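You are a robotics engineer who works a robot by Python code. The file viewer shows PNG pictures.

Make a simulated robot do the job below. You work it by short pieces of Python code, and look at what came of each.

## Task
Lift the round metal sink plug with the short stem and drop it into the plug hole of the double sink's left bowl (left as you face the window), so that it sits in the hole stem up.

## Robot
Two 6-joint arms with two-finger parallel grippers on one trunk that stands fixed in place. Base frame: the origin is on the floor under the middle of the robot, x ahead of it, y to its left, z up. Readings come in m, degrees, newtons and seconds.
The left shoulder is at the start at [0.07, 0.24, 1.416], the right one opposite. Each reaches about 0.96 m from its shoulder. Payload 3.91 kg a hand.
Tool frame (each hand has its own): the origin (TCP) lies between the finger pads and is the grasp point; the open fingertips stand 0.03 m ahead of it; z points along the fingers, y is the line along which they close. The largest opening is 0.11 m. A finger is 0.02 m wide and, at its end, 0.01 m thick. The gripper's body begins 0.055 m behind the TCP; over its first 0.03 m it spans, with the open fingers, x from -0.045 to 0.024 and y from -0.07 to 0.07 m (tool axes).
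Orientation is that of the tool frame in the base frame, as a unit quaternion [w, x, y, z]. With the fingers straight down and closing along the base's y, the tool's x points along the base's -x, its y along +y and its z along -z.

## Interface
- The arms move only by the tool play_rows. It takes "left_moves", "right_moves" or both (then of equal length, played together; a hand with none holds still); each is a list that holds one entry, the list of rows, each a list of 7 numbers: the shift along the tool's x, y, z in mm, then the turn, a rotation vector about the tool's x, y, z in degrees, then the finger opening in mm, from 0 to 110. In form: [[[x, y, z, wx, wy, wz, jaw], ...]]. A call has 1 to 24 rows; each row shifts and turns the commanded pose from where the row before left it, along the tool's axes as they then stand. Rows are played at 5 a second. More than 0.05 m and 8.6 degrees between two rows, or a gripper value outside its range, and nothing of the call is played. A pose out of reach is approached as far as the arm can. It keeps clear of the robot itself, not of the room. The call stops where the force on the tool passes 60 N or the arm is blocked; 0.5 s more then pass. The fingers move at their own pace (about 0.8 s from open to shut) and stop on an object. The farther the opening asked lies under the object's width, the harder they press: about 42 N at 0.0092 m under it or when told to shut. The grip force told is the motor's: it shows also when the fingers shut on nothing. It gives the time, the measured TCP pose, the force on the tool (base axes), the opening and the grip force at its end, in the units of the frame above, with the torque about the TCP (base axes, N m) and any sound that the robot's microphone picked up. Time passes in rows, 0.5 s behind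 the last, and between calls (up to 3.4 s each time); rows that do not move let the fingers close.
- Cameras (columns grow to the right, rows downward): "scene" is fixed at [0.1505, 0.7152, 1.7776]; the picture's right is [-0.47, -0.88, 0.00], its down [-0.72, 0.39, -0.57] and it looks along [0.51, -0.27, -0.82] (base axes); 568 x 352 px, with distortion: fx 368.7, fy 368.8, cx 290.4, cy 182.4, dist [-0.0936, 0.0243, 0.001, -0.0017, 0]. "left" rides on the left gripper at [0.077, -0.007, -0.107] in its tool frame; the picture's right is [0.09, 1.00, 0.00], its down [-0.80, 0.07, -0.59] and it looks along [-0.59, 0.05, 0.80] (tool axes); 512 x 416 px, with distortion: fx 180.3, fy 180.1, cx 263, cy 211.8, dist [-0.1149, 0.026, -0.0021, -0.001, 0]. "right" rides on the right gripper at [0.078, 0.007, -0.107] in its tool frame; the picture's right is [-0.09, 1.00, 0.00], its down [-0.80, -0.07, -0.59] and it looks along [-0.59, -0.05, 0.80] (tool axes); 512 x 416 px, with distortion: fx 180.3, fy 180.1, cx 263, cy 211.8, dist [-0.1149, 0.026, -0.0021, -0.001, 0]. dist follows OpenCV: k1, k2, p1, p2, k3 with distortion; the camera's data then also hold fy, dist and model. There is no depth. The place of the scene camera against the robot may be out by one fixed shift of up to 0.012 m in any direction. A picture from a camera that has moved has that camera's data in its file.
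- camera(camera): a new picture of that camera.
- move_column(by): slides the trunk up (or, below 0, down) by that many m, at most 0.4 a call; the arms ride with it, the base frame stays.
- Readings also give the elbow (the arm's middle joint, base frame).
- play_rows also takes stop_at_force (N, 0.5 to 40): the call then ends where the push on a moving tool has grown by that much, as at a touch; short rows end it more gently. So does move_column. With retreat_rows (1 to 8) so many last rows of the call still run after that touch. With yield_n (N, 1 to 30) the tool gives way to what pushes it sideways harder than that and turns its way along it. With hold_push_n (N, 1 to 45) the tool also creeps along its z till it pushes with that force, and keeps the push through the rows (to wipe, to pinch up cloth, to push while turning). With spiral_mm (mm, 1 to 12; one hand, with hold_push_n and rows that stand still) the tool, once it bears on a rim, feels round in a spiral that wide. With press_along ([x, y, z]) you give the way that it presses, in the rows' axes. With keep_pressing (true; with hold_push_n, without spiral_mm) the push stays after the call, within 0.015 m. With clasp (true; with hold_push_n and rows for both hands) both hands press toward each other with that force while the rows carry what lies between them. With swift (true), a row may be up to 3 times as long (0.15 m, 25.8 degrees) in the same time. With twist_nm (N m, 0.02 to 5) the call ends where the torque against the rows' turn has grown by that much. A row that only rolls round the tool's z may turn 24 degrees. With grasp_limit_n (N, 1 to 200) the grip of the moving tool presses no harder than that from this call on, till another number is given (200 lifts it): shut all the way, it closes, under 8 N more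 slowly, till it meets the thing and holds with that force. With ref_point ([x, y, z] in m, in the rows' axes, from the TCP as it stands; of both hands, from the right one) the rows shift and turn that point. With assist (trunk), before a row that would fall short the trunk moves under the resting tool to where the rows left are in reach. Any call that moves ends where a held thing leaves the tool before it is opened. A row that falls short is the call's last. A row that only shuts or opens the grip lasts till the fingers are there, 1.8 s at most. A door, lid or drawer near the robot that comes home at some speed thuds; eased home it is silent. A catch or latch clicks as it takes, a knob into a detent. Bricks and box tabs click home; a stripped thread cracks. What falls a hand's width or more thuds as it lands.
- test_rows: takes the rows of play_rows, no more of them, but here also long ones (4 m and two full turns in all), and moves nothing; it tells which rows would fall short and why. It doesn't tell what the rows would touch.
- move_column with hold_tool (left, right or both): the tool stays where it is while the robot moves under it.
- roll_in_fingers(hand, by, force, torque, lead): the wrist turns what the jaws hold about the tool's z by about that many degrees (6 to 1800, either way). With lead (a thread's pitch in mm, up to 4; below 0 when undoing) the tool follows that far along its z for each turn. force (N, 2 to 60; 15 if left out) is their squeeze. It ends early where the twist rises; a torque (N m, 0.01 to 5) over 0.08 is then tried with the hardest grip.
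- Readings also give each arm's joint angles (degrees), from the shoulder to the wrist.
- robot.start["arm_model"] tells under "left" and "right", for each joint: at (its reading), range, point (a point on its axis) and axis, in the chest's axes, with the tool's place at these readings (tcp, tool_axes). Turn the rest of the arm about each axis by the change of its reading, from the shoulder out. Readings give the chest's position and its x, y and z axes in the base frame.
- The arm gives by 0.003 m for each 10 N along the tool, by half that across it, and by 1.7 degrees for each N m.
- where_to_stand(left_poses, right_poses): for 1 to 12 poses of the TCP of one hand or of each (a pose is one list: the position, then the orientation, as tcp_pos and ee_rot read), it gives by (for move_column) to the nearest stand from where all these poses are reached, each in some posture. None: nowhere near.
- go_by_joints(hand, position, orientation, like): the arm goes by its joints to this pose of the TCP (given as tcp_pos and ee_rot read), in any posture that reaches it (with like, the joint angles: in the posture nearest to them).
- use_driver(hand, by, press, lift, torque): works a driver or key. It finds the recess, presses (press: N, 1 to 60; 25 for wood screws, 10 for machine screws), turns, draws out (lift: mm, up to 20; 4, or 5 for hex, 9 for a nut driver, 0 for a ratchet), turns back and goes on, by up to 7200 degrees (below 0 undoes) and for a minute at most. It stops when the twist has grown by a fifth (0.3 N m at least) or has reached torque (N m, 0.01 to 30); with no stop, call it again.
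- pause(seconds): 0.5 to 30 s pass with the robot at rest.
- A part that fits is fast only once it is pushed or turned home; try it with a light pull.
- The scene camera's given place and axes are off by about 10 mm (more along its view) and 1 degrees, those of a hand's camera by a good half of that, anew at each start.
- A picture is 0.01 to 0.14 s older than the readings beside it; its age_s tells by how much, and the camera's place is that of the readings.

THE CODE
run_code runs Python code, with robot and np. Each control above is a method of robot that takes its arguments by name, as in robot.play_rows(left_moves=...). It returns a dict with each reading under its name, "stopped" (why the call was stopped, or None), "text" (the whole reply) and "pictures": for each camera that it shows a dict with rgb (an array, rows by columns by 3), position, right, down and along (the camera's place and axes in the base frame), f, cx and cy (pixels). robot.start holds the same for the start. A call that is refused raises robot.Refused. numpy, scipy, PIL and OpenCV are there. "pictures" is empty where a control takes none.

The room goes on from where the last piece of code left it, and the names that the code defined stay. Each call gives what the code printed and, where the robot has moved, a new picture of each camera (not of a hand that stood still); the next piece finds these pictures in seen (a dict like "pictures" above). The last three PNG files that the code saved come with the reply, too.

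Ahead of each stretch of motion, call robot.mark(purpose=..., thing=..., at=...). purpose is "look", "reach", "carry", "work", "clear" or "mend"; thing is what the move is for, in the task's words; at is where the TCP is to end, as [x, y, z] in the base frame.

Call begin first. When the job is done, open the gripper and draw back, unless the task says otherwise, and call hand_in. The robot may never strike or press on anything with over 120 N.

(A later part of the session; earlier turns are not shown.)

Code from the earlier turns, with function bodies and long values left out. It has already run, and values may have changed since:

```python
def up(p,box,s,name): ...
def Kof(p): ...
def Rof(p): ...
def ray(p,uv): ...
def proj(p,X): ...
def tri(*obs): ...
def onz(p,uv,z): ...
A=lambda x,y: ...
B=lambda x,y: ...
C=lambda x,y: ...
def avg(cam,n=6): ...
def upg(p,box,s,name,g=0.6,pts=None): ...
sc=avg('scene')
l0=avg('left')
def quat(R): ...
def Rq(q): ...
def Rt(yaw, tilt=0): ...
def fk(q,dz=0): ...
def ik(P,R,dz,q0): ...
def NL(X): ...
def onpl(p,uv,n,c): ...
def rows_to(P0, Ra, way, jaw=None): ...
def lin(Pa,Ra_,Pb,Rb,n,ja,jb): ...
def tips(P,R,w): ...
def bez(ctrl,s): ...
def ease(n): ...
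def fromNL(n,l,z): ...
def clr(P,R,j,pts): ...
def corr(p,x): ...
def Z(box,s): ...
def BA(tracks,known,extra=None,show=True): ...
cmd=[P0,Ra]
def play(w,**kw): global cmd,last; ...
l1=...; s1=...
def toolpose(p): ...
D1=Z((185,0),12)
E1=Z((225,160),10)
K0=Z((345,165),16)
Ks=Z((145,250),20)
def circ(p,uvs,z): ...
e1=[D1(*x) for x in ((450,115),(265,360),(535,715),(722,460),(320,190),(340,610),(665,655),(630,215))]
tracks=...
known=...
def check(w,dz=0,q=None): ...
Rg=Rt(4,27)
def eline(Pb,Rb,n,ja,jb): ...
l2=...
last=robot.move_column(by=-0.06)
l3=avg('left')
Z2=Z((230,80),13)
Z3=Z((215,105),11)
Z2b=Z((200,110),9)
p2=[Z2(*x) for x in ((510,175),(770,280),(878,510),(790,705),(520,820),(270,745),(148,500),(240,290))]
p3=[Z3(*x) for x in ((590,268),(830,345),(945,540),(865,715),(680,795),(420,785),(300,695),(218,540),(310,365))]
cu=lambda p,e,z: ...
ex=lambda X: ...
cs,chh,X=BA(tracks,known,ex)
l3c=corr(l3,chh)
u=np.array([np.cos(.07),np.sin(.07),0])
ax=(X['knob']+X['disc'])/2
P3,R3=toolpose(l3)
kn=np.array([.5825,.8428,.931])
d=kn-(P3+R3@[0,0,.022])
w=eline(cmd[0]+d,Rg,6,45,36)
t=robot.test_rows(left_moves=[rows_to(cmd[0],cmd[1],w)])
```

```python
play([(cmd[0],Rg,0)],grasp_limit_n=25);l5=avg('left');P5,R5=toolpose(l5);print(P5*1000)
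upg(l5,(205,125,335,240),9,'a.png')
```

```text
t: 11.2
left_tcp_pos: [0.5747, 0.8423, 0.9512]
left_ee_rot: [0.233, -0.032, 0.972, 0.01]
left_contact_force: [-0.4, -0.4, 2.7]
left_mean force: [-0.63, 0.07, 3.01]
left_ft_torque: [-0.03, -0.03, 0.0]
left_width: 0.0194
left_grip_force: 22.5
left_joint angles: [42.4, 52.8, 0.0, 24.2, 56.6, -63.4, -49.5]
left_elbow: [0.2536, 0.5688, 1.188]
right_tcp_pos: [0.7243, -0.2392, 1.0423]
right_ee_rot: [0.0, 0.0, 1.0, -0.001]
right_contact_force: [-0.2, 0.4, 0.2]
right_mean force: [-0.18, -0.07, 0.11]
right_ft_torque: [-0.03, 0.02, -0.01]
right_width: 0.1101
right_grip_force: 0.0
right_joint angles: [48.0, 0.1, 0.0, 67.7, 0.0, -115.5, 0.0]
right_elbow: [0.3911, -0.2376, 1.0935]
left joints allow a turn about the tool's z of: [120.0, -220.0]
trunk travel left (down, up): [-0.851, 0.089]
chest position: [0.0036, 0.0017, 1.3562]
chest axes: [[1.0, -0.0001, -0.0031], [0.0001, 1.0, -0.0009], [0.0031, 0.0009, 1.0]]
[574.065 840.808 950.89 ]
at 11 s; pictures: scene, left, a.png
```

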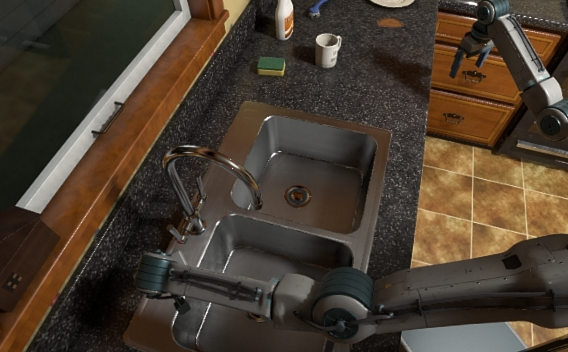

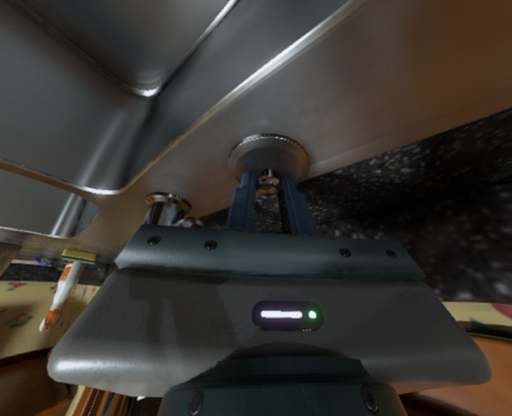

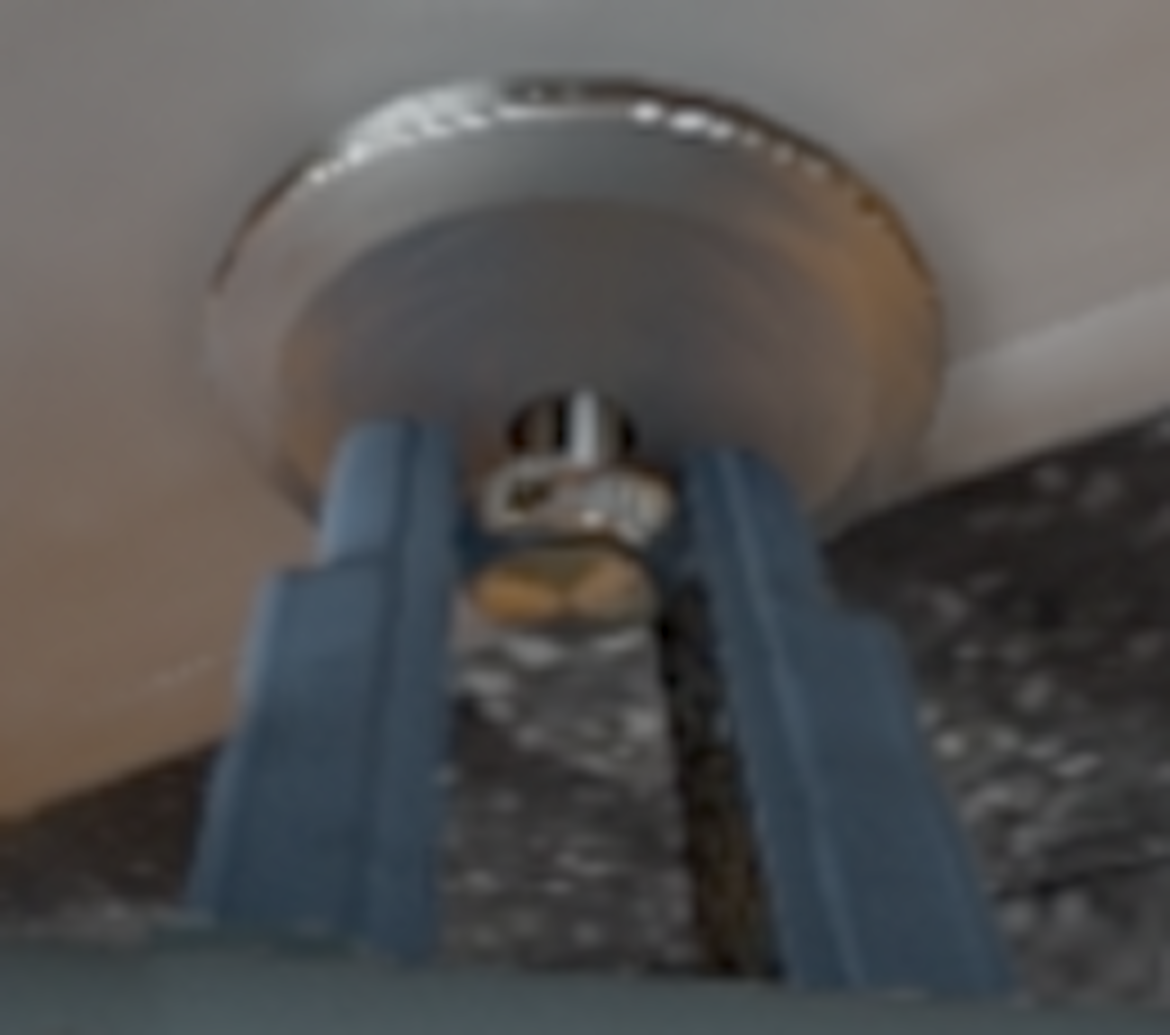

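```python
Gc=cmd[0].copy();disc0=np.array([.5825,.8428,.9123]);disc_t=(disc0-P5)@R5;print(disc_t*1000)
Hc=Gc+(X['drain']-disc0)
ctrl=[Gc,Gc+[-.008,0,.045],Gc+[-.075,-.085,.045],Hc+[0.005,0.015,.22],Hc+[0,0,.08]]
w=[(bez(ctrl,s),Rg,0) for s in ease(16)]
for P,_,_ in w: print(NL(P-Gc+disc0))
check(w,-.06)
t=robot.test_rows(left_moves=[rows_to(cmd[0],cmd[1],w+[(Hc-[0,0,.01],Rg,0)])]);print(t['text'])
if 'every row' in t['text'] and all((NL(P-Gc+disc0)[0]<.87) or (P[2]-Gc[2]>.015) for P,_,_ in w[2:]):
    robot.mark(purpose='carry',thing='sink plug',at=[float(x) for x in Hc])
    play(w);l6=avg('left');P6,R6=toolpose(l6)
    upg(l6,(205,60,335,210),7,'a.png',pts=proj(corr(l6,chh),[X['drain'],P6+R6@disc_t]))
```

```text
[ 9.958  1.345 38.254]
[1.007 0.185 0.917]
[1.004 0.185 0.923]
[0.997 0.185 0.93 ]
[0.986 0.185 0.937]
[0.97  0.184 0.943]
[0.949 0.182 0.946]
[0.925 0.179 0.947]
[0.9   0.176 0.945]
[0.874 0.172 0.938]
[0.851 0.168 0.927]
[0.831 0.165 0.912]
[0.815 0.162 0.893]
[0.803 0.159 0.871]
[0.796 0.157 0.849]
[0.792 0.156 0.829]
[0.79  0.155 0.814]
[0.575 0.843 0.954] [ 45.  52.   0.  21.  55. -63. -51.] 0.0 arch 0.072 lever 0.017 elbow [0.263 0.564 1.194]
[0.572 0.841 0.96 ] [ 42.  53.   0.  25.  57. -64. -48.] 0.0 arch 0.073 lever 0.019 elbow [0.25  0.568 1.186]
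[0.567 0.836 0.967] [ 38.  54.   0.  32.  59. -66. -45.] 0.0 arch 0.075 lever 0.024 elbow [0.232 0.573 1.178]
[0.56  0.828 0.974] [ 32.  56.   0.  39.  62. -66. -40.] 0.0 arch 0.079 lever 0.033 elbow [0.208 0.58  1.171]
[0.549 0.816 0.98 ] [ 25.  58.   0.  47.  66. -66. -35.] 0.0 arch 0.086 lever 0.039 elbow [0.179 0.589 1.168]
[0.536 0.8   0.983] [ 17.  61.   0.  55.  70. -65. -29.] 0.0 arch 0.097 lever 0.049 elbow [0.147 0.599 1.172]
[0.521 0.781 0.984] [  8.  65.   0.  63.  74. -61. -23.] 0.0 arch 0.096 lever 0.065 elbow [0.116 0.611 1.185]
[0.505 0.76  0.982] [ -1.  69.   0.  70.  78. -56. -18.] 0.0 arch 0.078 lever 0.082 elbow [0.089 0.622 1.207]
[0.49  0.74  0.975] [-10.  73.   0.  76.  82. -50. -12.] 0.0 arch 0.066 lever 0.101 elbow [0.07  0.632 1.234]
[0.476 0.721 0.964] [-18.  77.   0.  81.  83. -43.  -8.] 0.0 arch 0.063 lever 0.122 elbow [0.06  0.639 1.259]
[0.464 0.704 0.949] [-23.  78.   0.  84.  82. -39.  -4.] 0.0 arch 0.069 lever 0.136 elbow [0.055 0.641 1.269]
[0.455 0.691 0.93 ] [-24.  76.   0.  85.  79. -38.  -1.] 0.0 arch 0.081 lever 0.147 elbow [0.048 0.638 1.256]
[0.449 0.681 0.908] [-23.  72.   0.  86.  74. -39.  -1.] 0.0 arch 0.092 lever 0.155 elbow [0.039 0.629 1.23 ]
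[0.445 0.674 0.886] [-21.  67.   0.  85.  70. -40.  -2.] 0.0 arch 0.103 lever 0.160 elbow [0.033 0.618 1.201]
[0.443 0.671 0.866] [-19.  64.   0.  83.  68. -41.  -4.] 0.0 arch 0.113 lever 0.165 elbow [0.031 0.607 1.177]
[0.443 0.669 0.851] [-17.  61.   0.  81.  66. -42.  -6.] 0.0 arch 0.120 lever 0.168 elbow [0.03  0.599 1.16 ]
every row is in reach
t: 14.9
left_tcp_pos: [0.4382, 0.6675, 0.8538]
left_ee_rot: [0.233, -0.032, 0.972, 0.009]
left_contact_force: [0.0, -0.5, -1.3]
left_ft_torque: [-0.03, 0.0, 0.02]
left_width: 0.0194
left_grip_force: 22.5
left_joint angles: [-19.6, 62.5, 0.0, 83.2, 66.4, -40.4, -3.6]
left_elbow: [0.028, 0.6043, 1.1707]
right_tcp_pos: [0.7247, -0.2401, 1.0423]
right_ee_rot: [0.0, 0.0, 1.0, -0.001]
right_contact_force: [-0.1, 1.0, 0.5]
right_ft_torque: [0.01, -0.01, 0.0]
right_width: 0.1101
right_grip_force: 0.1
right_joint angles: [48.0, 0.1, 0.0, 67.5, 0.0, -115.4, 0.0]
right_elbow: [0.3884, -0.2372, 1.096]
left joints allow a turn about the tool's z of: [160.0, -170.0]
trunk travel left (down, up): [-0.851, 0.089]
chest position: [0.0032, 0.0027, 1.3562]
chest axes: [[1.0, 0.0, -0.0028], [0.0, 1.0, -0.0017], [0.0028, 0.0017, 1.0]]
at 15 s; pictures: scene, left, a.png
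```

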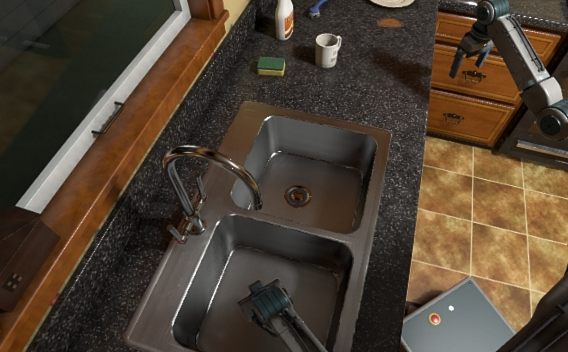

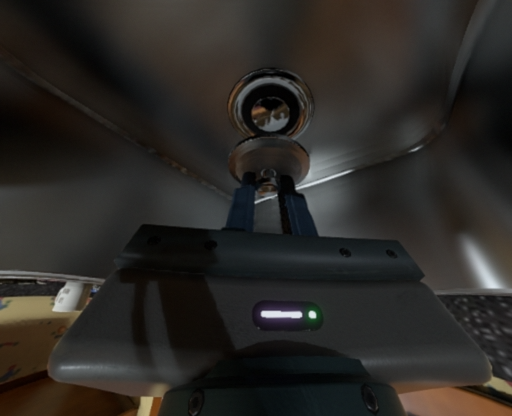

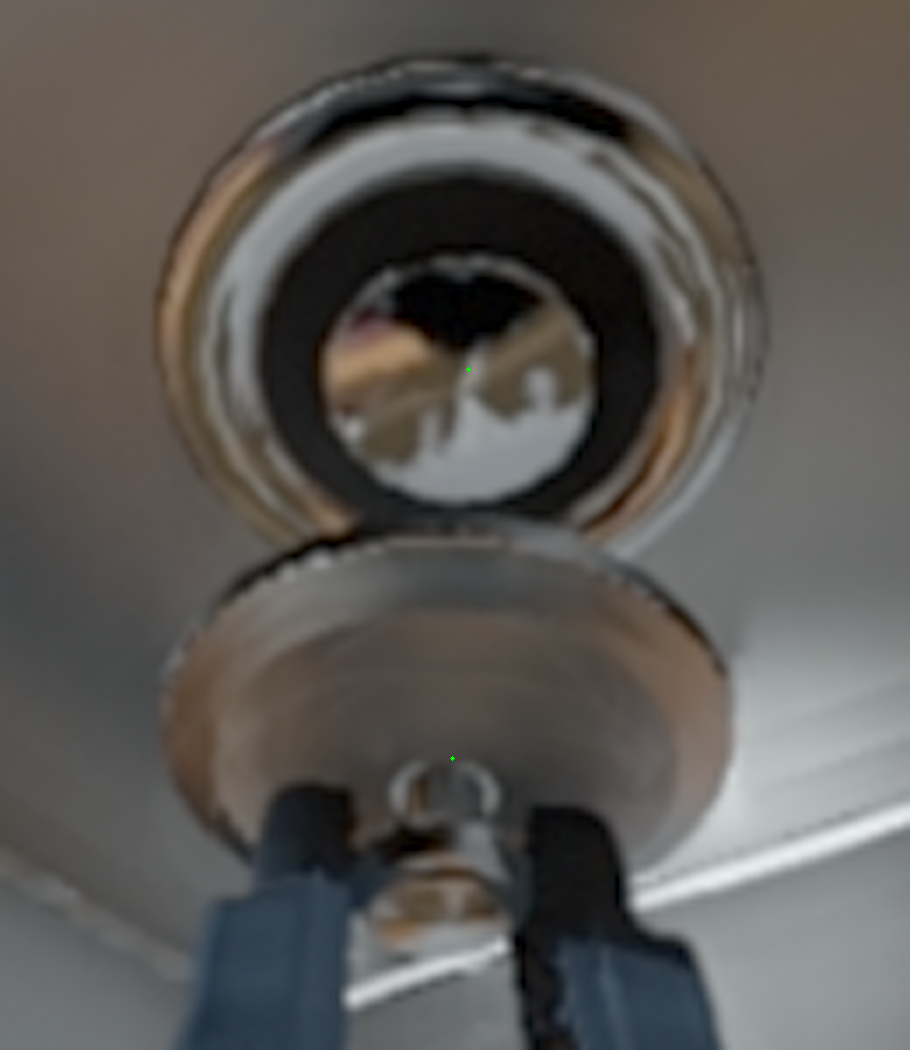

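```python
Z6=Z((205,60),7);Z5=Z((205,125),9)
in6=[Z6(*x) for x in ((460,254),(320,378),(458,503),(598,382),(360,290),(558,292),(556,468),(360,464))]
dk6=[Z6(*x) for x in ((460,166),(258,360),(662,370),(320,220),(604,226),(315,497),(607,497))]
ou6=[Z6(*x) for x in ((460,53),(155,330),(770,330),(250,130),(675,135),(235,520),(690,510))]
in1=[D1(*x) for x in ((460,228),(328,400),(520,642),(655,480))]
ou1=[D1(*x) for x in ((138,320),(530,825),(835,460),(700,100),(200,560))]
tracks['drain']=tracks['drain'][:3]+[('h',l6,cu(l6,dk6,.734),.3)]
tracks['inner']=[('h',l1,cu(l1,in1,.734),.4),('h',l6,cu(l6,in6,.734),.3)]
tracks['outer']=[('h',l1,cu(l1,ou1,.734),.5),('h',l6,cu(l6,ou6,.734),.3)]
cs,chh,X=BA(tracks,known,ex)
pr=lambda c:(c[0]*1000,round(c[1]*1000,1),round(c[2]*1000,2))
for z in (.728,.734,.740):
  for n,a,b in (('in',in1,in6),('dk',e1,dk6),('ou',ou1,ou6)):
    print(z,n,pr(circ(corr(l1,chh),a,z)),pr(circ(corr(l6,chh),b,z)))
print('plug now',(P6+R6@((X['disc']-P5)@R5))*1000)
zz=(P6+R6@disc_t)[2]
print('l6',pr(circ(corr(l6,chh),[Z6(*x) for x in ((160,710),(735,725),(240,850),(665,858),(300,550),(600,552),(450,520))],zz)))
print('l5',pr(circ(corr(l5,chh),[Z5(*x) for x in ((203,330),(945,345),(305,510),(850,520),(380,122),(770,125),(570,80))],.9123)))
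a=np.hstack([l5['rgbf'][125:215,218:320],l6['rgbf'][125:215,218:320]]);upg({'rgbf':a,'rgb':a},(0,0,204,90),8,'a.png',g=.5)
```

```text
scene [-2.984  4.135 -7.658] [-0.626 -0.468  0.547] hand [-4.341  3.277  3.607] [-1.024  0.434 -0.303]
[-0.4  0.5 -0.6 -0.7 -0.5  0.6 -0.9  0.7  0.6 -1.9  0.8 -0.6 -0.2 -1.3  0.1  0.2 -0.1 -0.2  0.1  0.3  0.1  0.   0.1 -0.1  0.1 -0.4  0.6  0.4 -0.6  0.3 -0.4
 -1.7  0.  -0.6  0.3 -0.2 -0.6  0.3  0.2 -0.2 -0.5 -0.4 -0.3  0.5  3.3  0.1 -1.4 -0.1 -0.1 -0.1  0.2 -0.2 -1.7  0.6  2.5 -1.2 -0.8  0.5 -0.   0.9  0.4 -0.9
 -2.5  1.6  0.1  0.6 -0.1  0.6  0.   0.7 -0.4  0.8 -0.   0.1 -0.2 -0.3  0.1  0.3  0.1  0.1 -0.2  0.3  0.1 -0.1  0.4 -0.3  0.6 -0.1  1.6  0.1 -1.  -0.1 -0.4
  0.2  0.2 -0.1 -0.2  0.1  0.1 -0.   0.1  0.   0.4  0. ]
drain [451.034 667.206 736.231] [0.791 0.153 0.736]
disc [583.155 842.773 911.94 ] [1.008 0.184 0.912]
knob [583.51  842.81  930.695] [1.009 0.183 0.931]
c1 [476.182 986.278 914.623] [1.034 0.361 0.915]
c3 [690.898  75.659 914.415] [ 0.542 -0.435  0.914]
spout [ 534.72   599.538 1110.903] [0.802 0.046 1.111]
fl [647.617 653.654 740.532] [0.92  0.004 0.741]
red [619.528 785.087 962.276] [0.993 0.117 0.962]
drain2 [721.895 395.28  736.15 ] [ 0.79  -0.231  0.736]
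spot [541.435 831.591 908.49 ] [0.971 0.205 0.908]
inner [451.023 667.149 737.648] [0.791 0.153 0.738]
outer [450.785 666.921 736.055] [0.79  0.153 0.736]
0.728 in (array([452.792, 665.838, 728.   ]), np.float64(22.0), np.float64(0.02)) (array([457.88 , 668.164, 728.   ]), np.float64(22.9), np.float64(0.19))
0.728 dk (array([452.449, 666.254, 728.   ]), np.float64(31.2), np.float64(0.42)) (array([456.819, 668.036, 728.   ]), np.float64(33.9), np.float64(0.82))
0.728 ou (array([452.255, 665.753, 728.   ]), np.float64(45.8), np.float64(0.74)) (array([456.434, 667.759, 728.   ]), np.float64(49.3), np.float64(0.33))
0.734 in (array([451.642, 666.789, 734.   ]), np.float64(21.7), np.float64(0.02)) (array([453.636, 667.459, 734.   ]), np.float64(22.1), np.float64(0.18))
0.734 dk (array([451.264, 667.213, 734.   ]), np.float64(30.7), np.float64(0.43)) (array([452.611, 667.342, 734.   ]), np.float64(32.9), np.float64(0.8))
0.734 ou (array([451.153, 666.734, 734.   ]), np.float64(45.0), np.float64(0.74)) (array([452.273, 667.094, 734.   ]), np.float64(47.7), np.float64(0.32))
0.74 in (array([450.493, 667.79 , 740.   ]), np.float64(21.3), np.float64(0.0)) (array([449.444, 666.778, 740.   ]), np.float64(21.4), np.float64(0.18))
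0.74 dk (array([450.128, 668.181, 740.   ]), np.float64(30.2), np.float64(0.41)) (array([448.474, 666.645, 740.   ]), np.float64(31.8), np.float64(0.76))
0.74 ou (array([449.988, 667.718, 740.   ]), np.float64(44.3), np.float64(0.75)) (array([448.1, 666.4, 740. ]), np.float64(46.1), np.float64(0.31))
plug now [447.021 666.775 814.697]
l6 (array([446.03 , 666.306, 815.057]), np.float64(35.0), np.float64(0.51))
l5 (array([582.194, 841.991, 912.3  ]), np.float64(35.2), np.float64(0.5))
at 15 s; pictures: a.png
```

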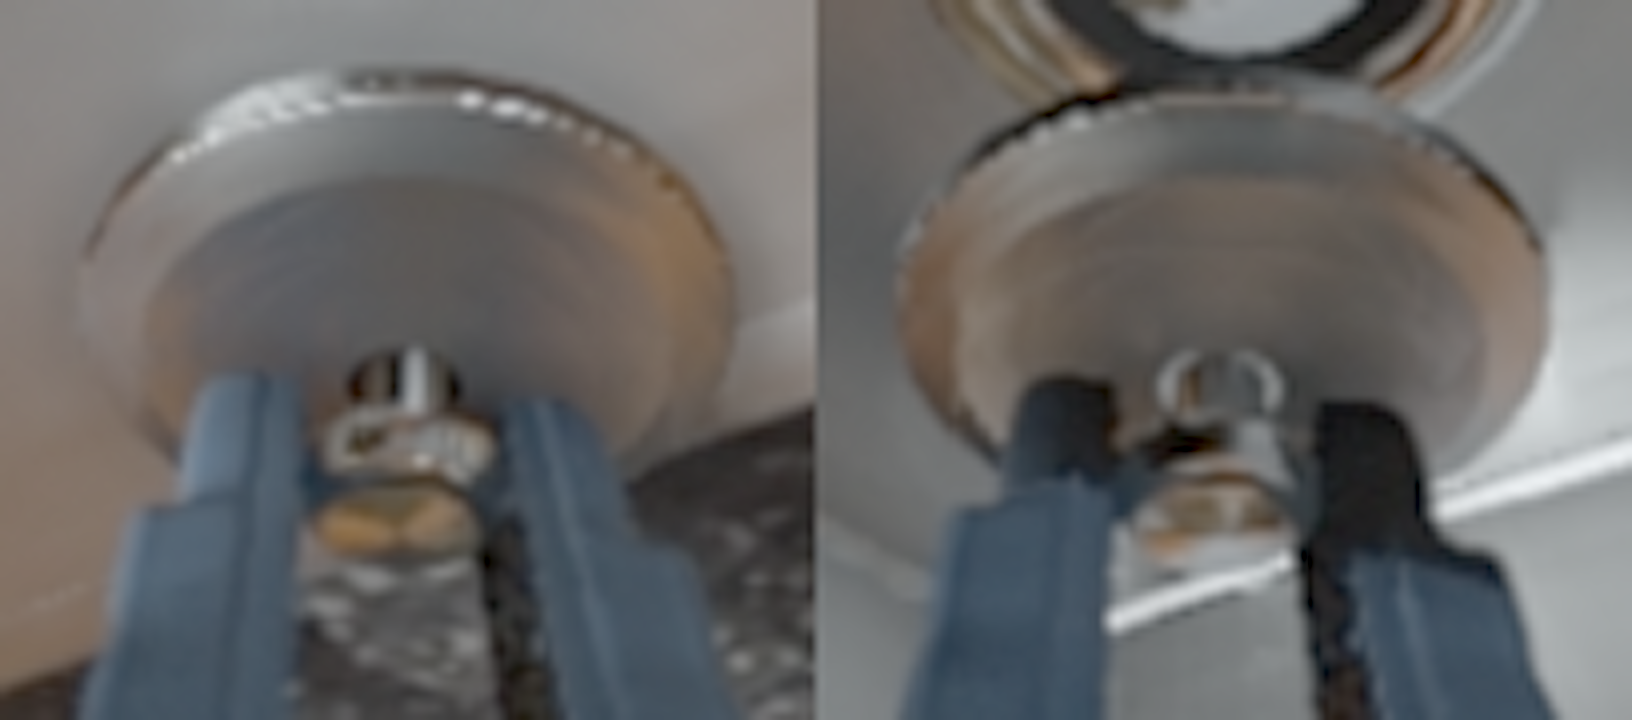

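```python
disc_t=(np.array([.4463,.6664,.815])-P6)@R6;hole=np.array([.4503,.667,.738])
w=eline(cmd[0]+[.0035,.0005,-.062],Rg,6,0,0)
play(w);l7=avg('left');P7,R7=toolpose(l7);pl=P7+R7@disc_t;print(pl*1000)
ring=lambda c,r:[c+r*np.array([np.cos(a),np.sin(a),0]) for a in np.linspace(0,2*np.pi,36,endpoint=False)]
upg(l7,(195,95,345,215),8,'a.png',pts=proj(corr(l7,chh),ring(hole,.0465)+ring(pl,.035)))
```

```text
t: 16.7
left_tcp_pos: [0.4443, 0.6677, 0.7905]
left_ee_rot: [0.232, -0.032, 0.972, 0.009]
left_contact_force: [-0.5, -0.3, -0.7]
left_ft_torque: [0.02, -0.02, 0.02]
left_width: 0.0194
left_grip_force: 22.5
left_joint angles: [-11.6, 51.9, 0.0, 73.2, 62.6, -42.0, -14.2]
left_elbow: [0.038, 0.5651, 1.1041]
right_tcp_pos: [0.7246, -0.24, 1.0424]
right_ee_rot: [0.0, 0.0, 1.0, -0.001]
right_contact_force: [0.3, -0.2, 0.2]
right_ft_torque: [-0.01, 0.0, 0.01]
right_width: 0.1101
right_grip_force: 0.1
right_joint angles: [48.0, 0.0, 0.0, 67.6, 0.0, -115.4, 0.0]
right_elbow: [0.3884, -0.2372, 1.096]
left joints allow a turn about the tool's z of: [150.0, -180.0]
trunk travel left (down, up): [-0.851, 0.089]
chest position: [0.0032, 0.0025, 1.3562]
chest axes: [[1.0, 0.0, -0.0028], [0.0, 1.0, -0.0016], [0.0028, 0.0016, 1.0]]
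[452.683 669.079 751.833]
at 17 s; pictures: scene, left, a.png
```

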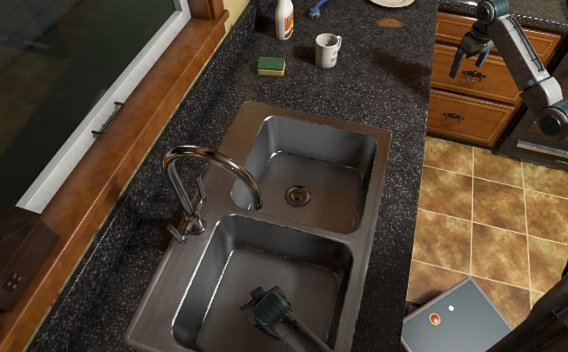

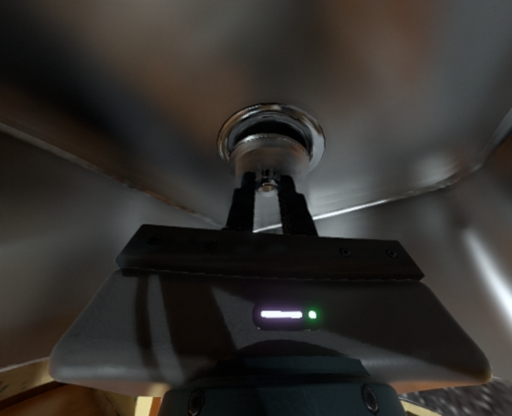

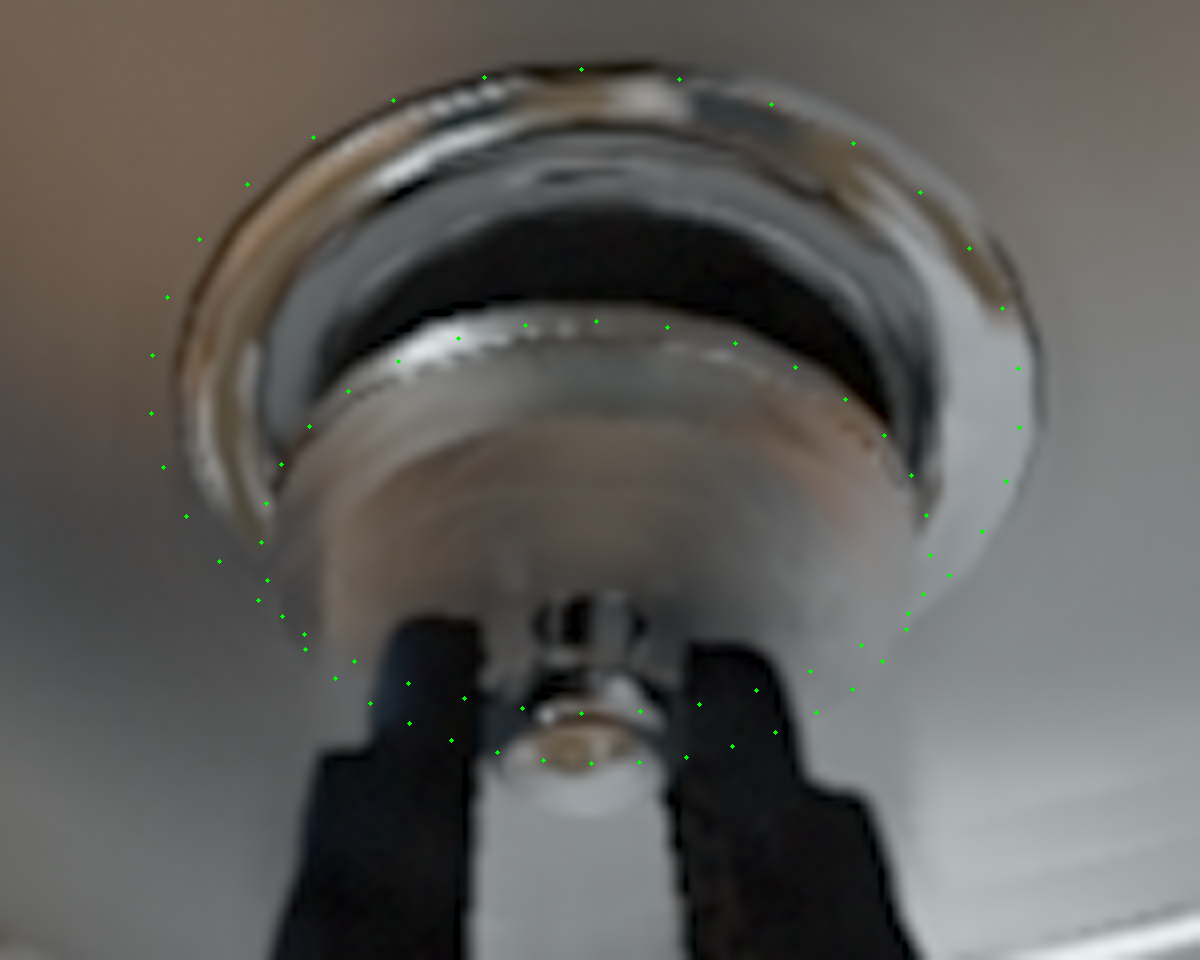

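```python
Z7=Z((195,95),8)
ou7=[Z7(*x) for x in ((600,62),(400,100),(260,198),(176,390),(205,510),(1046,400),(1000,255),(860,122),(1005,535))]
for z in (.734,.738,.742): print(pr(circ(corr(l7,chh),ou7,z)),pr(circ(corr(l6,chh),ou6,z)))
h7=circ(corr(l7,chh),ou7,.738)[0];d=h7-pl;print(d*1000)
d=np.clip(d[:2],-.003,.003)*.85
c0=cmd[0].copy()
w=[(c0+[d[0]*a,d[1]*a,z],Rg,0) for a,z in ((.5,-.003),(1,-.006),(1,-.008),(1,-.010),(1,-.0115),(1,-.013),(1,-.0145),(1,-.016),(1,-.0175),(1,-.019),(1,-.0205),(1,-.022),(1,-.0235),(1,-.025))]
play(w,stop_at_force=3);print(last['stopped'])
l8=avg('left');P8,R8=toolpose(l8);pl=P8+R8@disc_t;print(pl*1000)
upg(l8,(195,105,345,225),8,'a.png')
```

```text
(array([453.401, 670.279, 734.   ]), np.float64(48.1), np.float64(0.28)) (array([452.273, 667.094, 734.   ]), np.float64(47.7), np.float64(0.32))
(array([449.352, 669.575, 738.   ]), np.float64(46.5), np.float64(0.25)) (array([449.465, 666.663, 738.   ]), np.float64(46.6), np.float64(0.32))
(array([445.275, 668.874, 742.   ]), np.float64(44.9), np.float64(0.26)) (array([446.711, 666.168, 742.   ]), np.float64(45.6), np.float64(0.29))
[ -3.332   0.496 -13.833]
t: 18.7
left_tcp_pos: [0.4408, 0.6691, 0.7776]
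left_ee_rot: [0.232, -0.032, 0.972, 0.009]
left_contact_force: [-0.1, 0.0, -0.2]
left_ft_torque: [0.0, 0.04, 0.0]
left_width: 0.0194
left_grip_force: 22.8
left_joint angles: [-11.0, 50.8, 0.0, 71.4, 62.9, -41.5, -16.3]
left_elbow: [0.0428, 0.5593, 1.0962]
right_tcp_pos: [0.7246, -0.2397, 1.0423]
right_ee_rot: [0.0, 0.0, 1.0, -0.001]
right_contact_force: [0.3, 0.5, -0.6]
right_ft_torque: [0.0, 0.01, -0.01]
right_width: 0.1101
right_grip_force: 0.0
right_joint angles: [48.0, 0.0, 0.0, 67.5, 0.0, -115.4, 0.0]
right_elbow: [0.3884, -0.2372, 1.096]
left joints allow a turn about the tool's z of: [150.0, -190.0]
trunk travel left (down, up): [-0.851, 0.089]
chest position: [0.0031, 0.0027, 1.3562]
chest axes: [[1.0, 0.0, -0.0027], [0.0, 1.0, -0.0017], [0.0027, 0.0017, 1.0]]
stopped in row 8 (left hand): the force on the tool changed by as much as was asked; the commanded pose now lies on the row's line, as far along as the tool got
stopped in row 8 (left hand): the force on the tool changed by as much as was asked; the commanded pose now lies on the row's line, as far along as the tool got
[448.208 670.595 739.682]
at 19 s; pictures: scene, left, a.png
```

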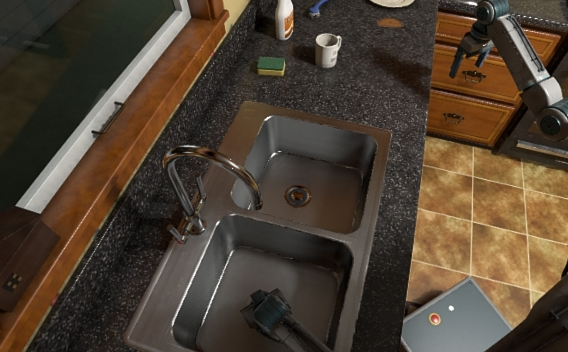

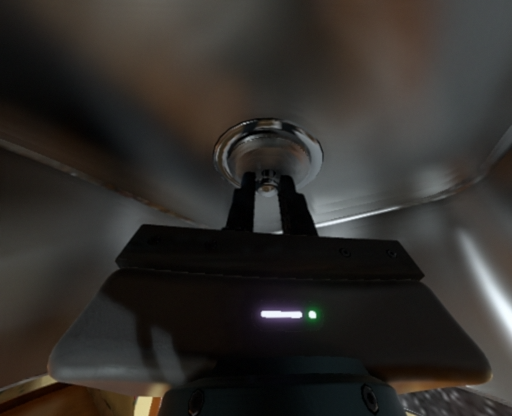

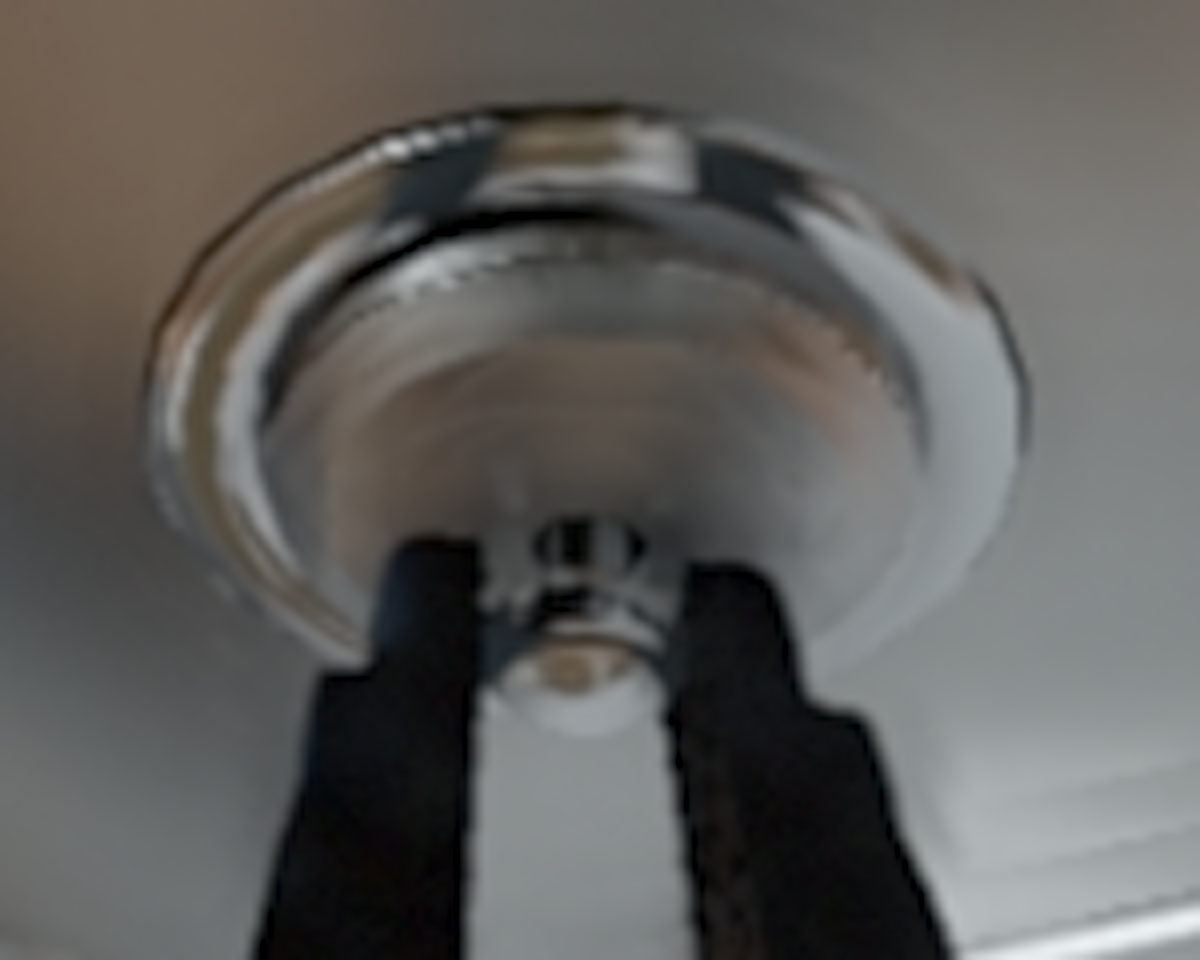

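```python
Z8=Z((195,105),8)
ou8=[Z8(*x) for x in ((590,102),(400,130),(230,230),(143,410),(175,535),(290,638),(1032,410),(985,285),(850,172),(975,565),(850,668))]
pl8=[Z8(*x) for x in ((590,222),(420,255),(310,330),(262,450),(310,590),(928,470),(890,365),(770,270),(880,590))]
l8c=corr(l8,chh)
for z in (.734,.736,.738,.740,.742): print(pr(circ(l8c,ou8,z)),pr(circ(l8c,pl8,z)))
upg(l6,(220,60,322,145),12,'a.png',g=.5)
upg(s1,(275,178,322,215),22,'b.png',g=.6)
```

```text
(array([452.879, 670.066, 734.   ]), np.float64(48.4), np.float64(0.39)) (array([454.818, 671.169, 734.   ]), np.float64(37.7), np.float64(0.72))
(array([450.555, 669.718, 736.   ]), np.float64(47.5), np.float64(0.39)) (array([452.464, 670.793, 736.   ]), np.float64(37.0), np.float64(0.69))
(array([448.21 , 669.344, 738.   ]), np.float64(46.5), np.float64(0.37)) (array([450.061, 670.387, 738.   ]), np.float64(36.3), np.float64(0.69))
(array([445.876, 669.016, 740.   ]), np.float64(45.6), np.float64(0.38)) (array([447.696, 670.038, 740.   ]), np.float64(35.6), np.float64(0.66))
(array([443.53 , 668.639, 742.   ]), np.float64(44.7), np.float64(0.34)) (array([445.352, 669.696, 742.   ]), np.float64(34.9), np.float64(0.68))
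at 19 s; pictures: a.png, b.png
```

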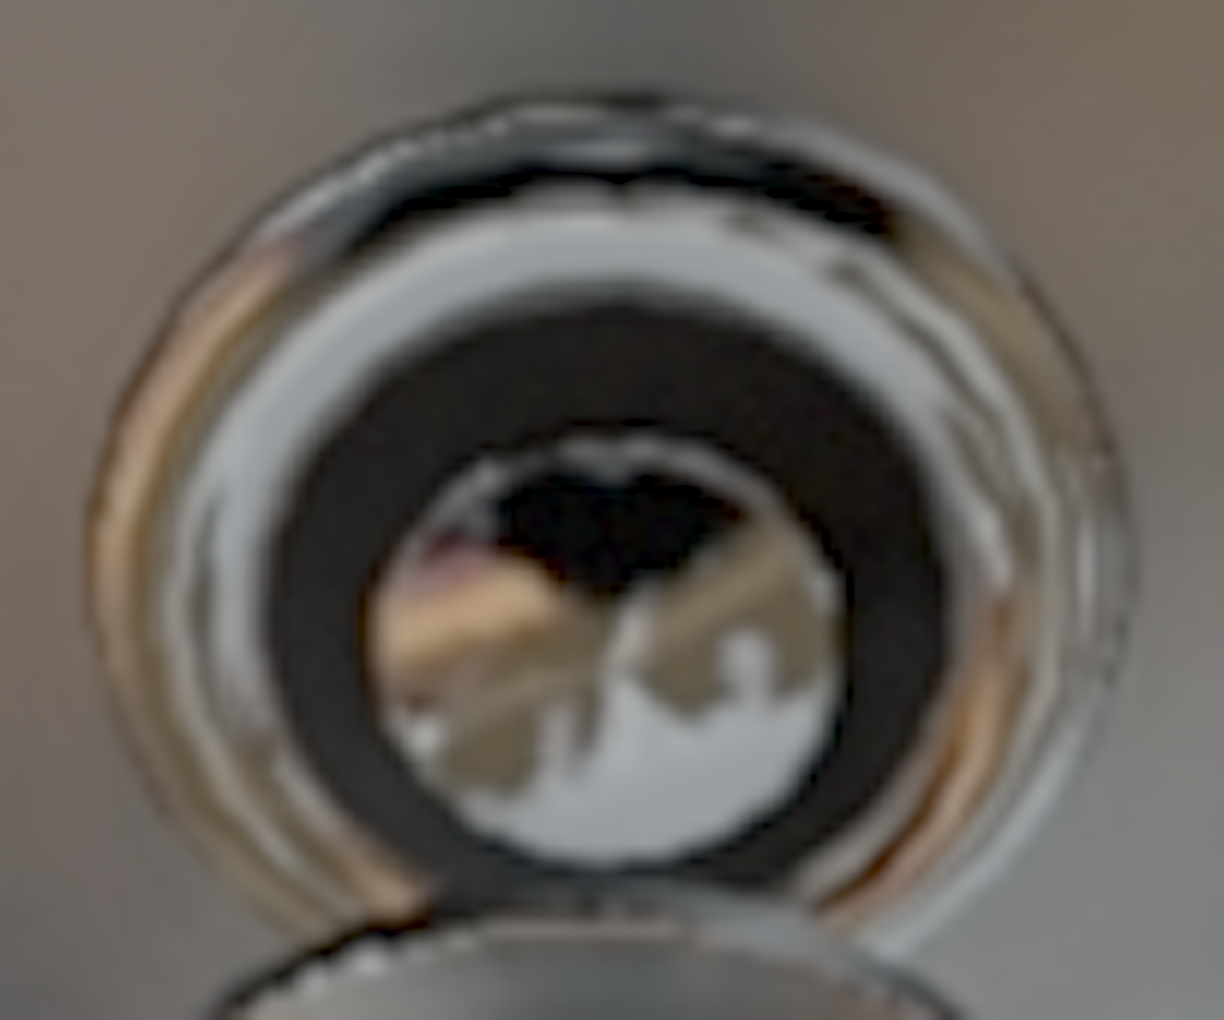

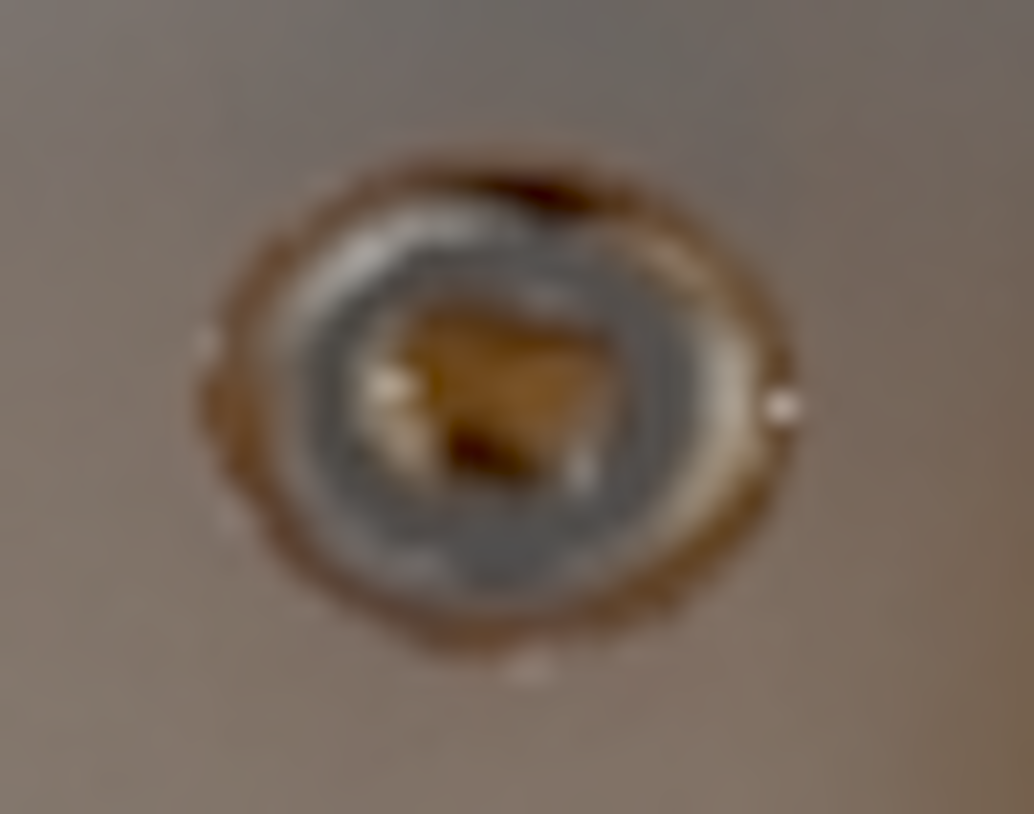

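```python
cmd[0]=np.array(last['left_tcp_pos'])
End=np.array([0.425,0.615,0.975])
robot.mark(purpose='clear',thing='sink plug',at=[float(x) for x in End])
play([(cmd[0],Rg,38)])
l9=avg('left');upg(l9,(195,105,345,225),8,'a.png')
c0=cmd[0].copy()
for End in ([0.425,0.615,0.975],[0.44,0.66,0.97],[0.46,0.69,0.98]):
  ctrl=[list(c0)+[4,27,38],list(c0+[-.01,0,.07])+[4,27,42],list(np.array(End)-[0,0,.06])+[4,18,55],list(End)+[4,10,60]]
  w=[(c[:3],Rt(c[3],c[4]),c[5]) for c in [bez(ctrl,s) for s in ease(10)]]
  check(w[1::2],-.06);print(robot.test_rows(left_moves=[rows_to(cmd[0],cmd[1],w)])['text'])
```

```text
t: 19.5
left_tcp_pos: [0.4392, 0.6683, 0.7788]
left_ee_rot: [0.231, -0.032, 0.972, 0.009]
left_contact_force: [-0.6, 1.0, 0.6]
left_mean force: [0.03, 0.03, -0.28]
left_ft_torque: [0.02, -0.02, 0.03]
left_width: 0.0383
left_grip_force: 0.0
left_joint angles: [-11.1, 50.8, 0.0, 71.5, 62.9, -41.5, -16.2]
left_elbow: [0.0428, 0.5593, 1.0962]
right_tcp_pos: [0.7247, -0.2401, 1.0424]
right_ee_rot: [0.0, 0.0, 1.0, -0.001]
right_contact_force: [0.4, 0.6, 0.7]
right_mean force: [0.02, 0.24, 0.03]
right_ft_torque: [0.0, 0.0, 0.03]
right_width: 0.1101
right_grip_force: 0.1
right_joint angles: [48.0, 0.0, 0.0, 67.5, 0.0, -115.4, 0.0]
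right_elbow: [0.3884, -0.2372, 1.096]
left joints allow a turn about the tool's z of: [150.0, -190.0]
trunk travel left (down, up): [-0.851, 0.089]
chest position: [0.0031, 0.0025, 1.3562]
chest axes: [[1.0, 0.0, -0.0027], [0.0, 1.0, -0.0015], [0.0027, 0.0015, 1.0]]
[0.437 0.666 0.805] [-14.  54.   0.  76.  64. -42. -12.] 0.0 arch 0.143 lever 0.183 elbow [0.033 0.573 1.118]
[0.432 0.653 0.853] [-19.  62.   0.  85.  64. -45.  -1.] 0.0 arch 0.117 lever 0.180 elbow [0.026 0.602 1.168]
[0.427 0.631 0.906] [-24.  72.   0.  94.  67. -48.  10.] 0.0 arch 0.087 lever 0.182 elbow [0.038 0.631 1.234]
[0.425 0.618 0.951] [-29.  84.   0.  98.  75. -49.  16.] 0.0 arch 0.064 lever 0.184 elbow [0.067 0.648 1.307]
[0.425 0.615 0.975] [-31.  90.   0.  99.  81. -50.  17.] 2.8 arch 0.053 lever 0.182 elbow [0.088 0.65  1.345]
left hand would fall short: row 9, 10 (row 9: the arm can't take that pose from this posture; short by 0.012 m and 1.0 degrees; the last pose is in reach with the trunk moved by 0.05 m; with assist the robot looks for a place from which the rows are in reach)
[0.438 0.669 0.805] [-13.  54.   0.  75.  64. -42. -12.] 0.0 arch 0.143 lever 0.181 elbow [0.034 0.573 1.118]
[0.436 0.666 0.852] [-17.  61.   0.  82.  66. -45.  -5.] 0.0 arch 0.114 lever 0.171 elbow [0.031 0.6   1.162]
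[0.438 0.663 0.903] [-19.  69.   0.  87.  70. -51.   2.] 0.0 arch 0.079 lever 0.161 elbow [0.042 0.624 1.212]
[0.44  0.66  0.946] [-18.  75.   0.  90.  74. -58.   4.] 0.0 arch 0.051 lever 0.154 elbow [0.056 0.636 1.25 ]
[0.44 0.66 0.97] [-17.  78.   0.  90.  77. -63.   5.] 0.0 arch 0.039 lever 0.149 elbow [0.064 0.641 1.267]
every row is in reach
[0.439 0.67  0.806] [-13.  54.   0.  75.  64. -42. -13.] 0.0 arch 0.142 lever 0.180 elbow [0.036 0.573 1.118]
[0.442 0.675 0.855] [-15.  61.   0.  80.  67. -46.  -7.] 0.0 arch 0.109 lever 0.163 elbow [0.037 0.599 1.16 ]
[0.452 0.684 0.91 ] [-14.  68.   0.  83.  71. -55.  -4.] 0.0 arch 0.070 lever 0.142 elbow [0.053 0.619 1.199]
[0.459 0.689 0.955] [ -9.  71.   0.  83.  73. -65.  -3.] 0.0 arch 0.040 lever 0.125 elbow [0.068 0.627 1.218]
[0.46 0.69 0.98] [ -6.  72.   0.  83.  73. -72.  -2.] 0.0 arch 0.029 lever 0.121 elbow [0.076 0.629 1.226]
every row is in reach
at 19 s; pictures: scene, left, a.png
```

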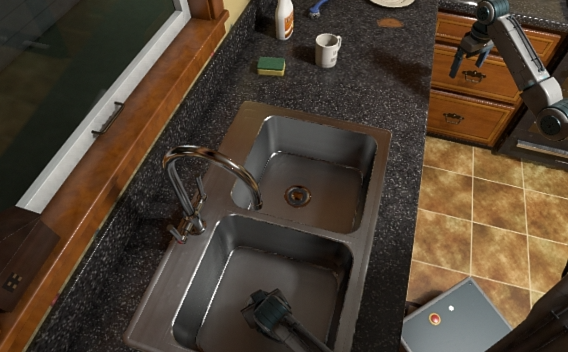

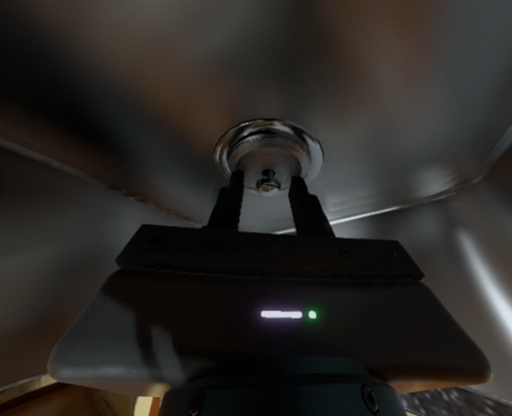

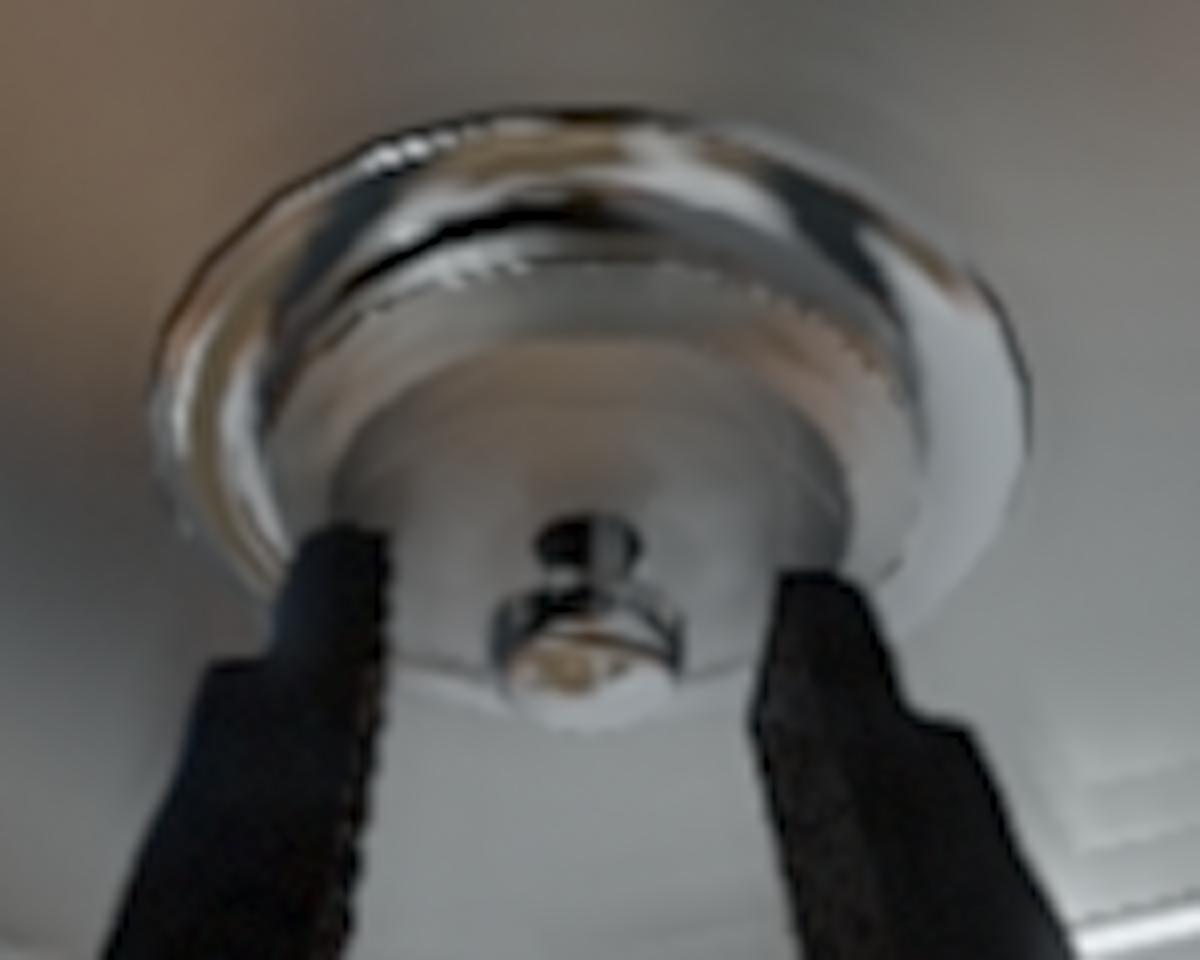

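```python
End=[0.44,0.66,0.97]
robot.mark(purpose='clear',thing='sink plug',at=End)
ctrl=[list(c0)+[4,27,38],list(c0+[-.01,0,.07])+[4,27,42],list(np.array(End)-[0,0,.06])+[4,18,70],list(End)+[4,10,80]]
w=[(c[:3],Rt(c[3],c[4]),c[5]) for c in [bez(ctrl,s) for s in ease(10)]]
play(w);l10=avg('left');s10=avg('scene')
uv=proj(corr(l10,chh),hole)[0].astype(int);print(uv)
upg(l10,(uv[0]-50,uv[1]-45,uv[0]+50,uv[1]+45),11,'a.png');upg(s10,(0,0,568,352),3,'b.png')
```

```text
t: 22.0
left_tcp_pos: [0.4429, 0.6588, 0.9718]
left_ee_rot: [0.087, -0.036, 0.996, 0.001]
left_contact_force: [-1.0, 0.0, 0.4]
left_ft_torque: [-0.01, 0.02, 0.03]
left_width: 0.0781
left_grip_force: 0.1
left_joint angles: [-18.4, 79.2, 0.0, 91.1, 78.0, -61.8, 5.6]
left_elbow: [0.0636, 0.6426, 1.2783]
right_tcp_pos: [0.7247, -0.24, 1.0424]
right_ee_rot: [0.0, 0.0, 1.0, -0.001]
right_contact_force: [0.1, 0.3, 0.3]
right_ft_torque: [-0.01, 0.0, -0.01]
right_width: 0.1101
right_grip_force: 0.1
right_joint angles: [48.0, 0.1, 0.0, 67.6, 0.0, -115.5, 0.0]
right_elbow: [0.3884, -0.2372, 1.096]
left joints allow a turn about the tool's z of: [170.0, -160.0]
trunk travel left (down, up): [-0.851, 0.089]
chest position: [0.0033, 0.0027, 1.3562]
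chest axes: [[1.0, 0.0, -0.0029], [0.0, 1.0, -0.0017], [0.0029, 0.0017, 1.0]]
[271 109]
at 22 s; pictures: scene, left, a.png, b.png
```

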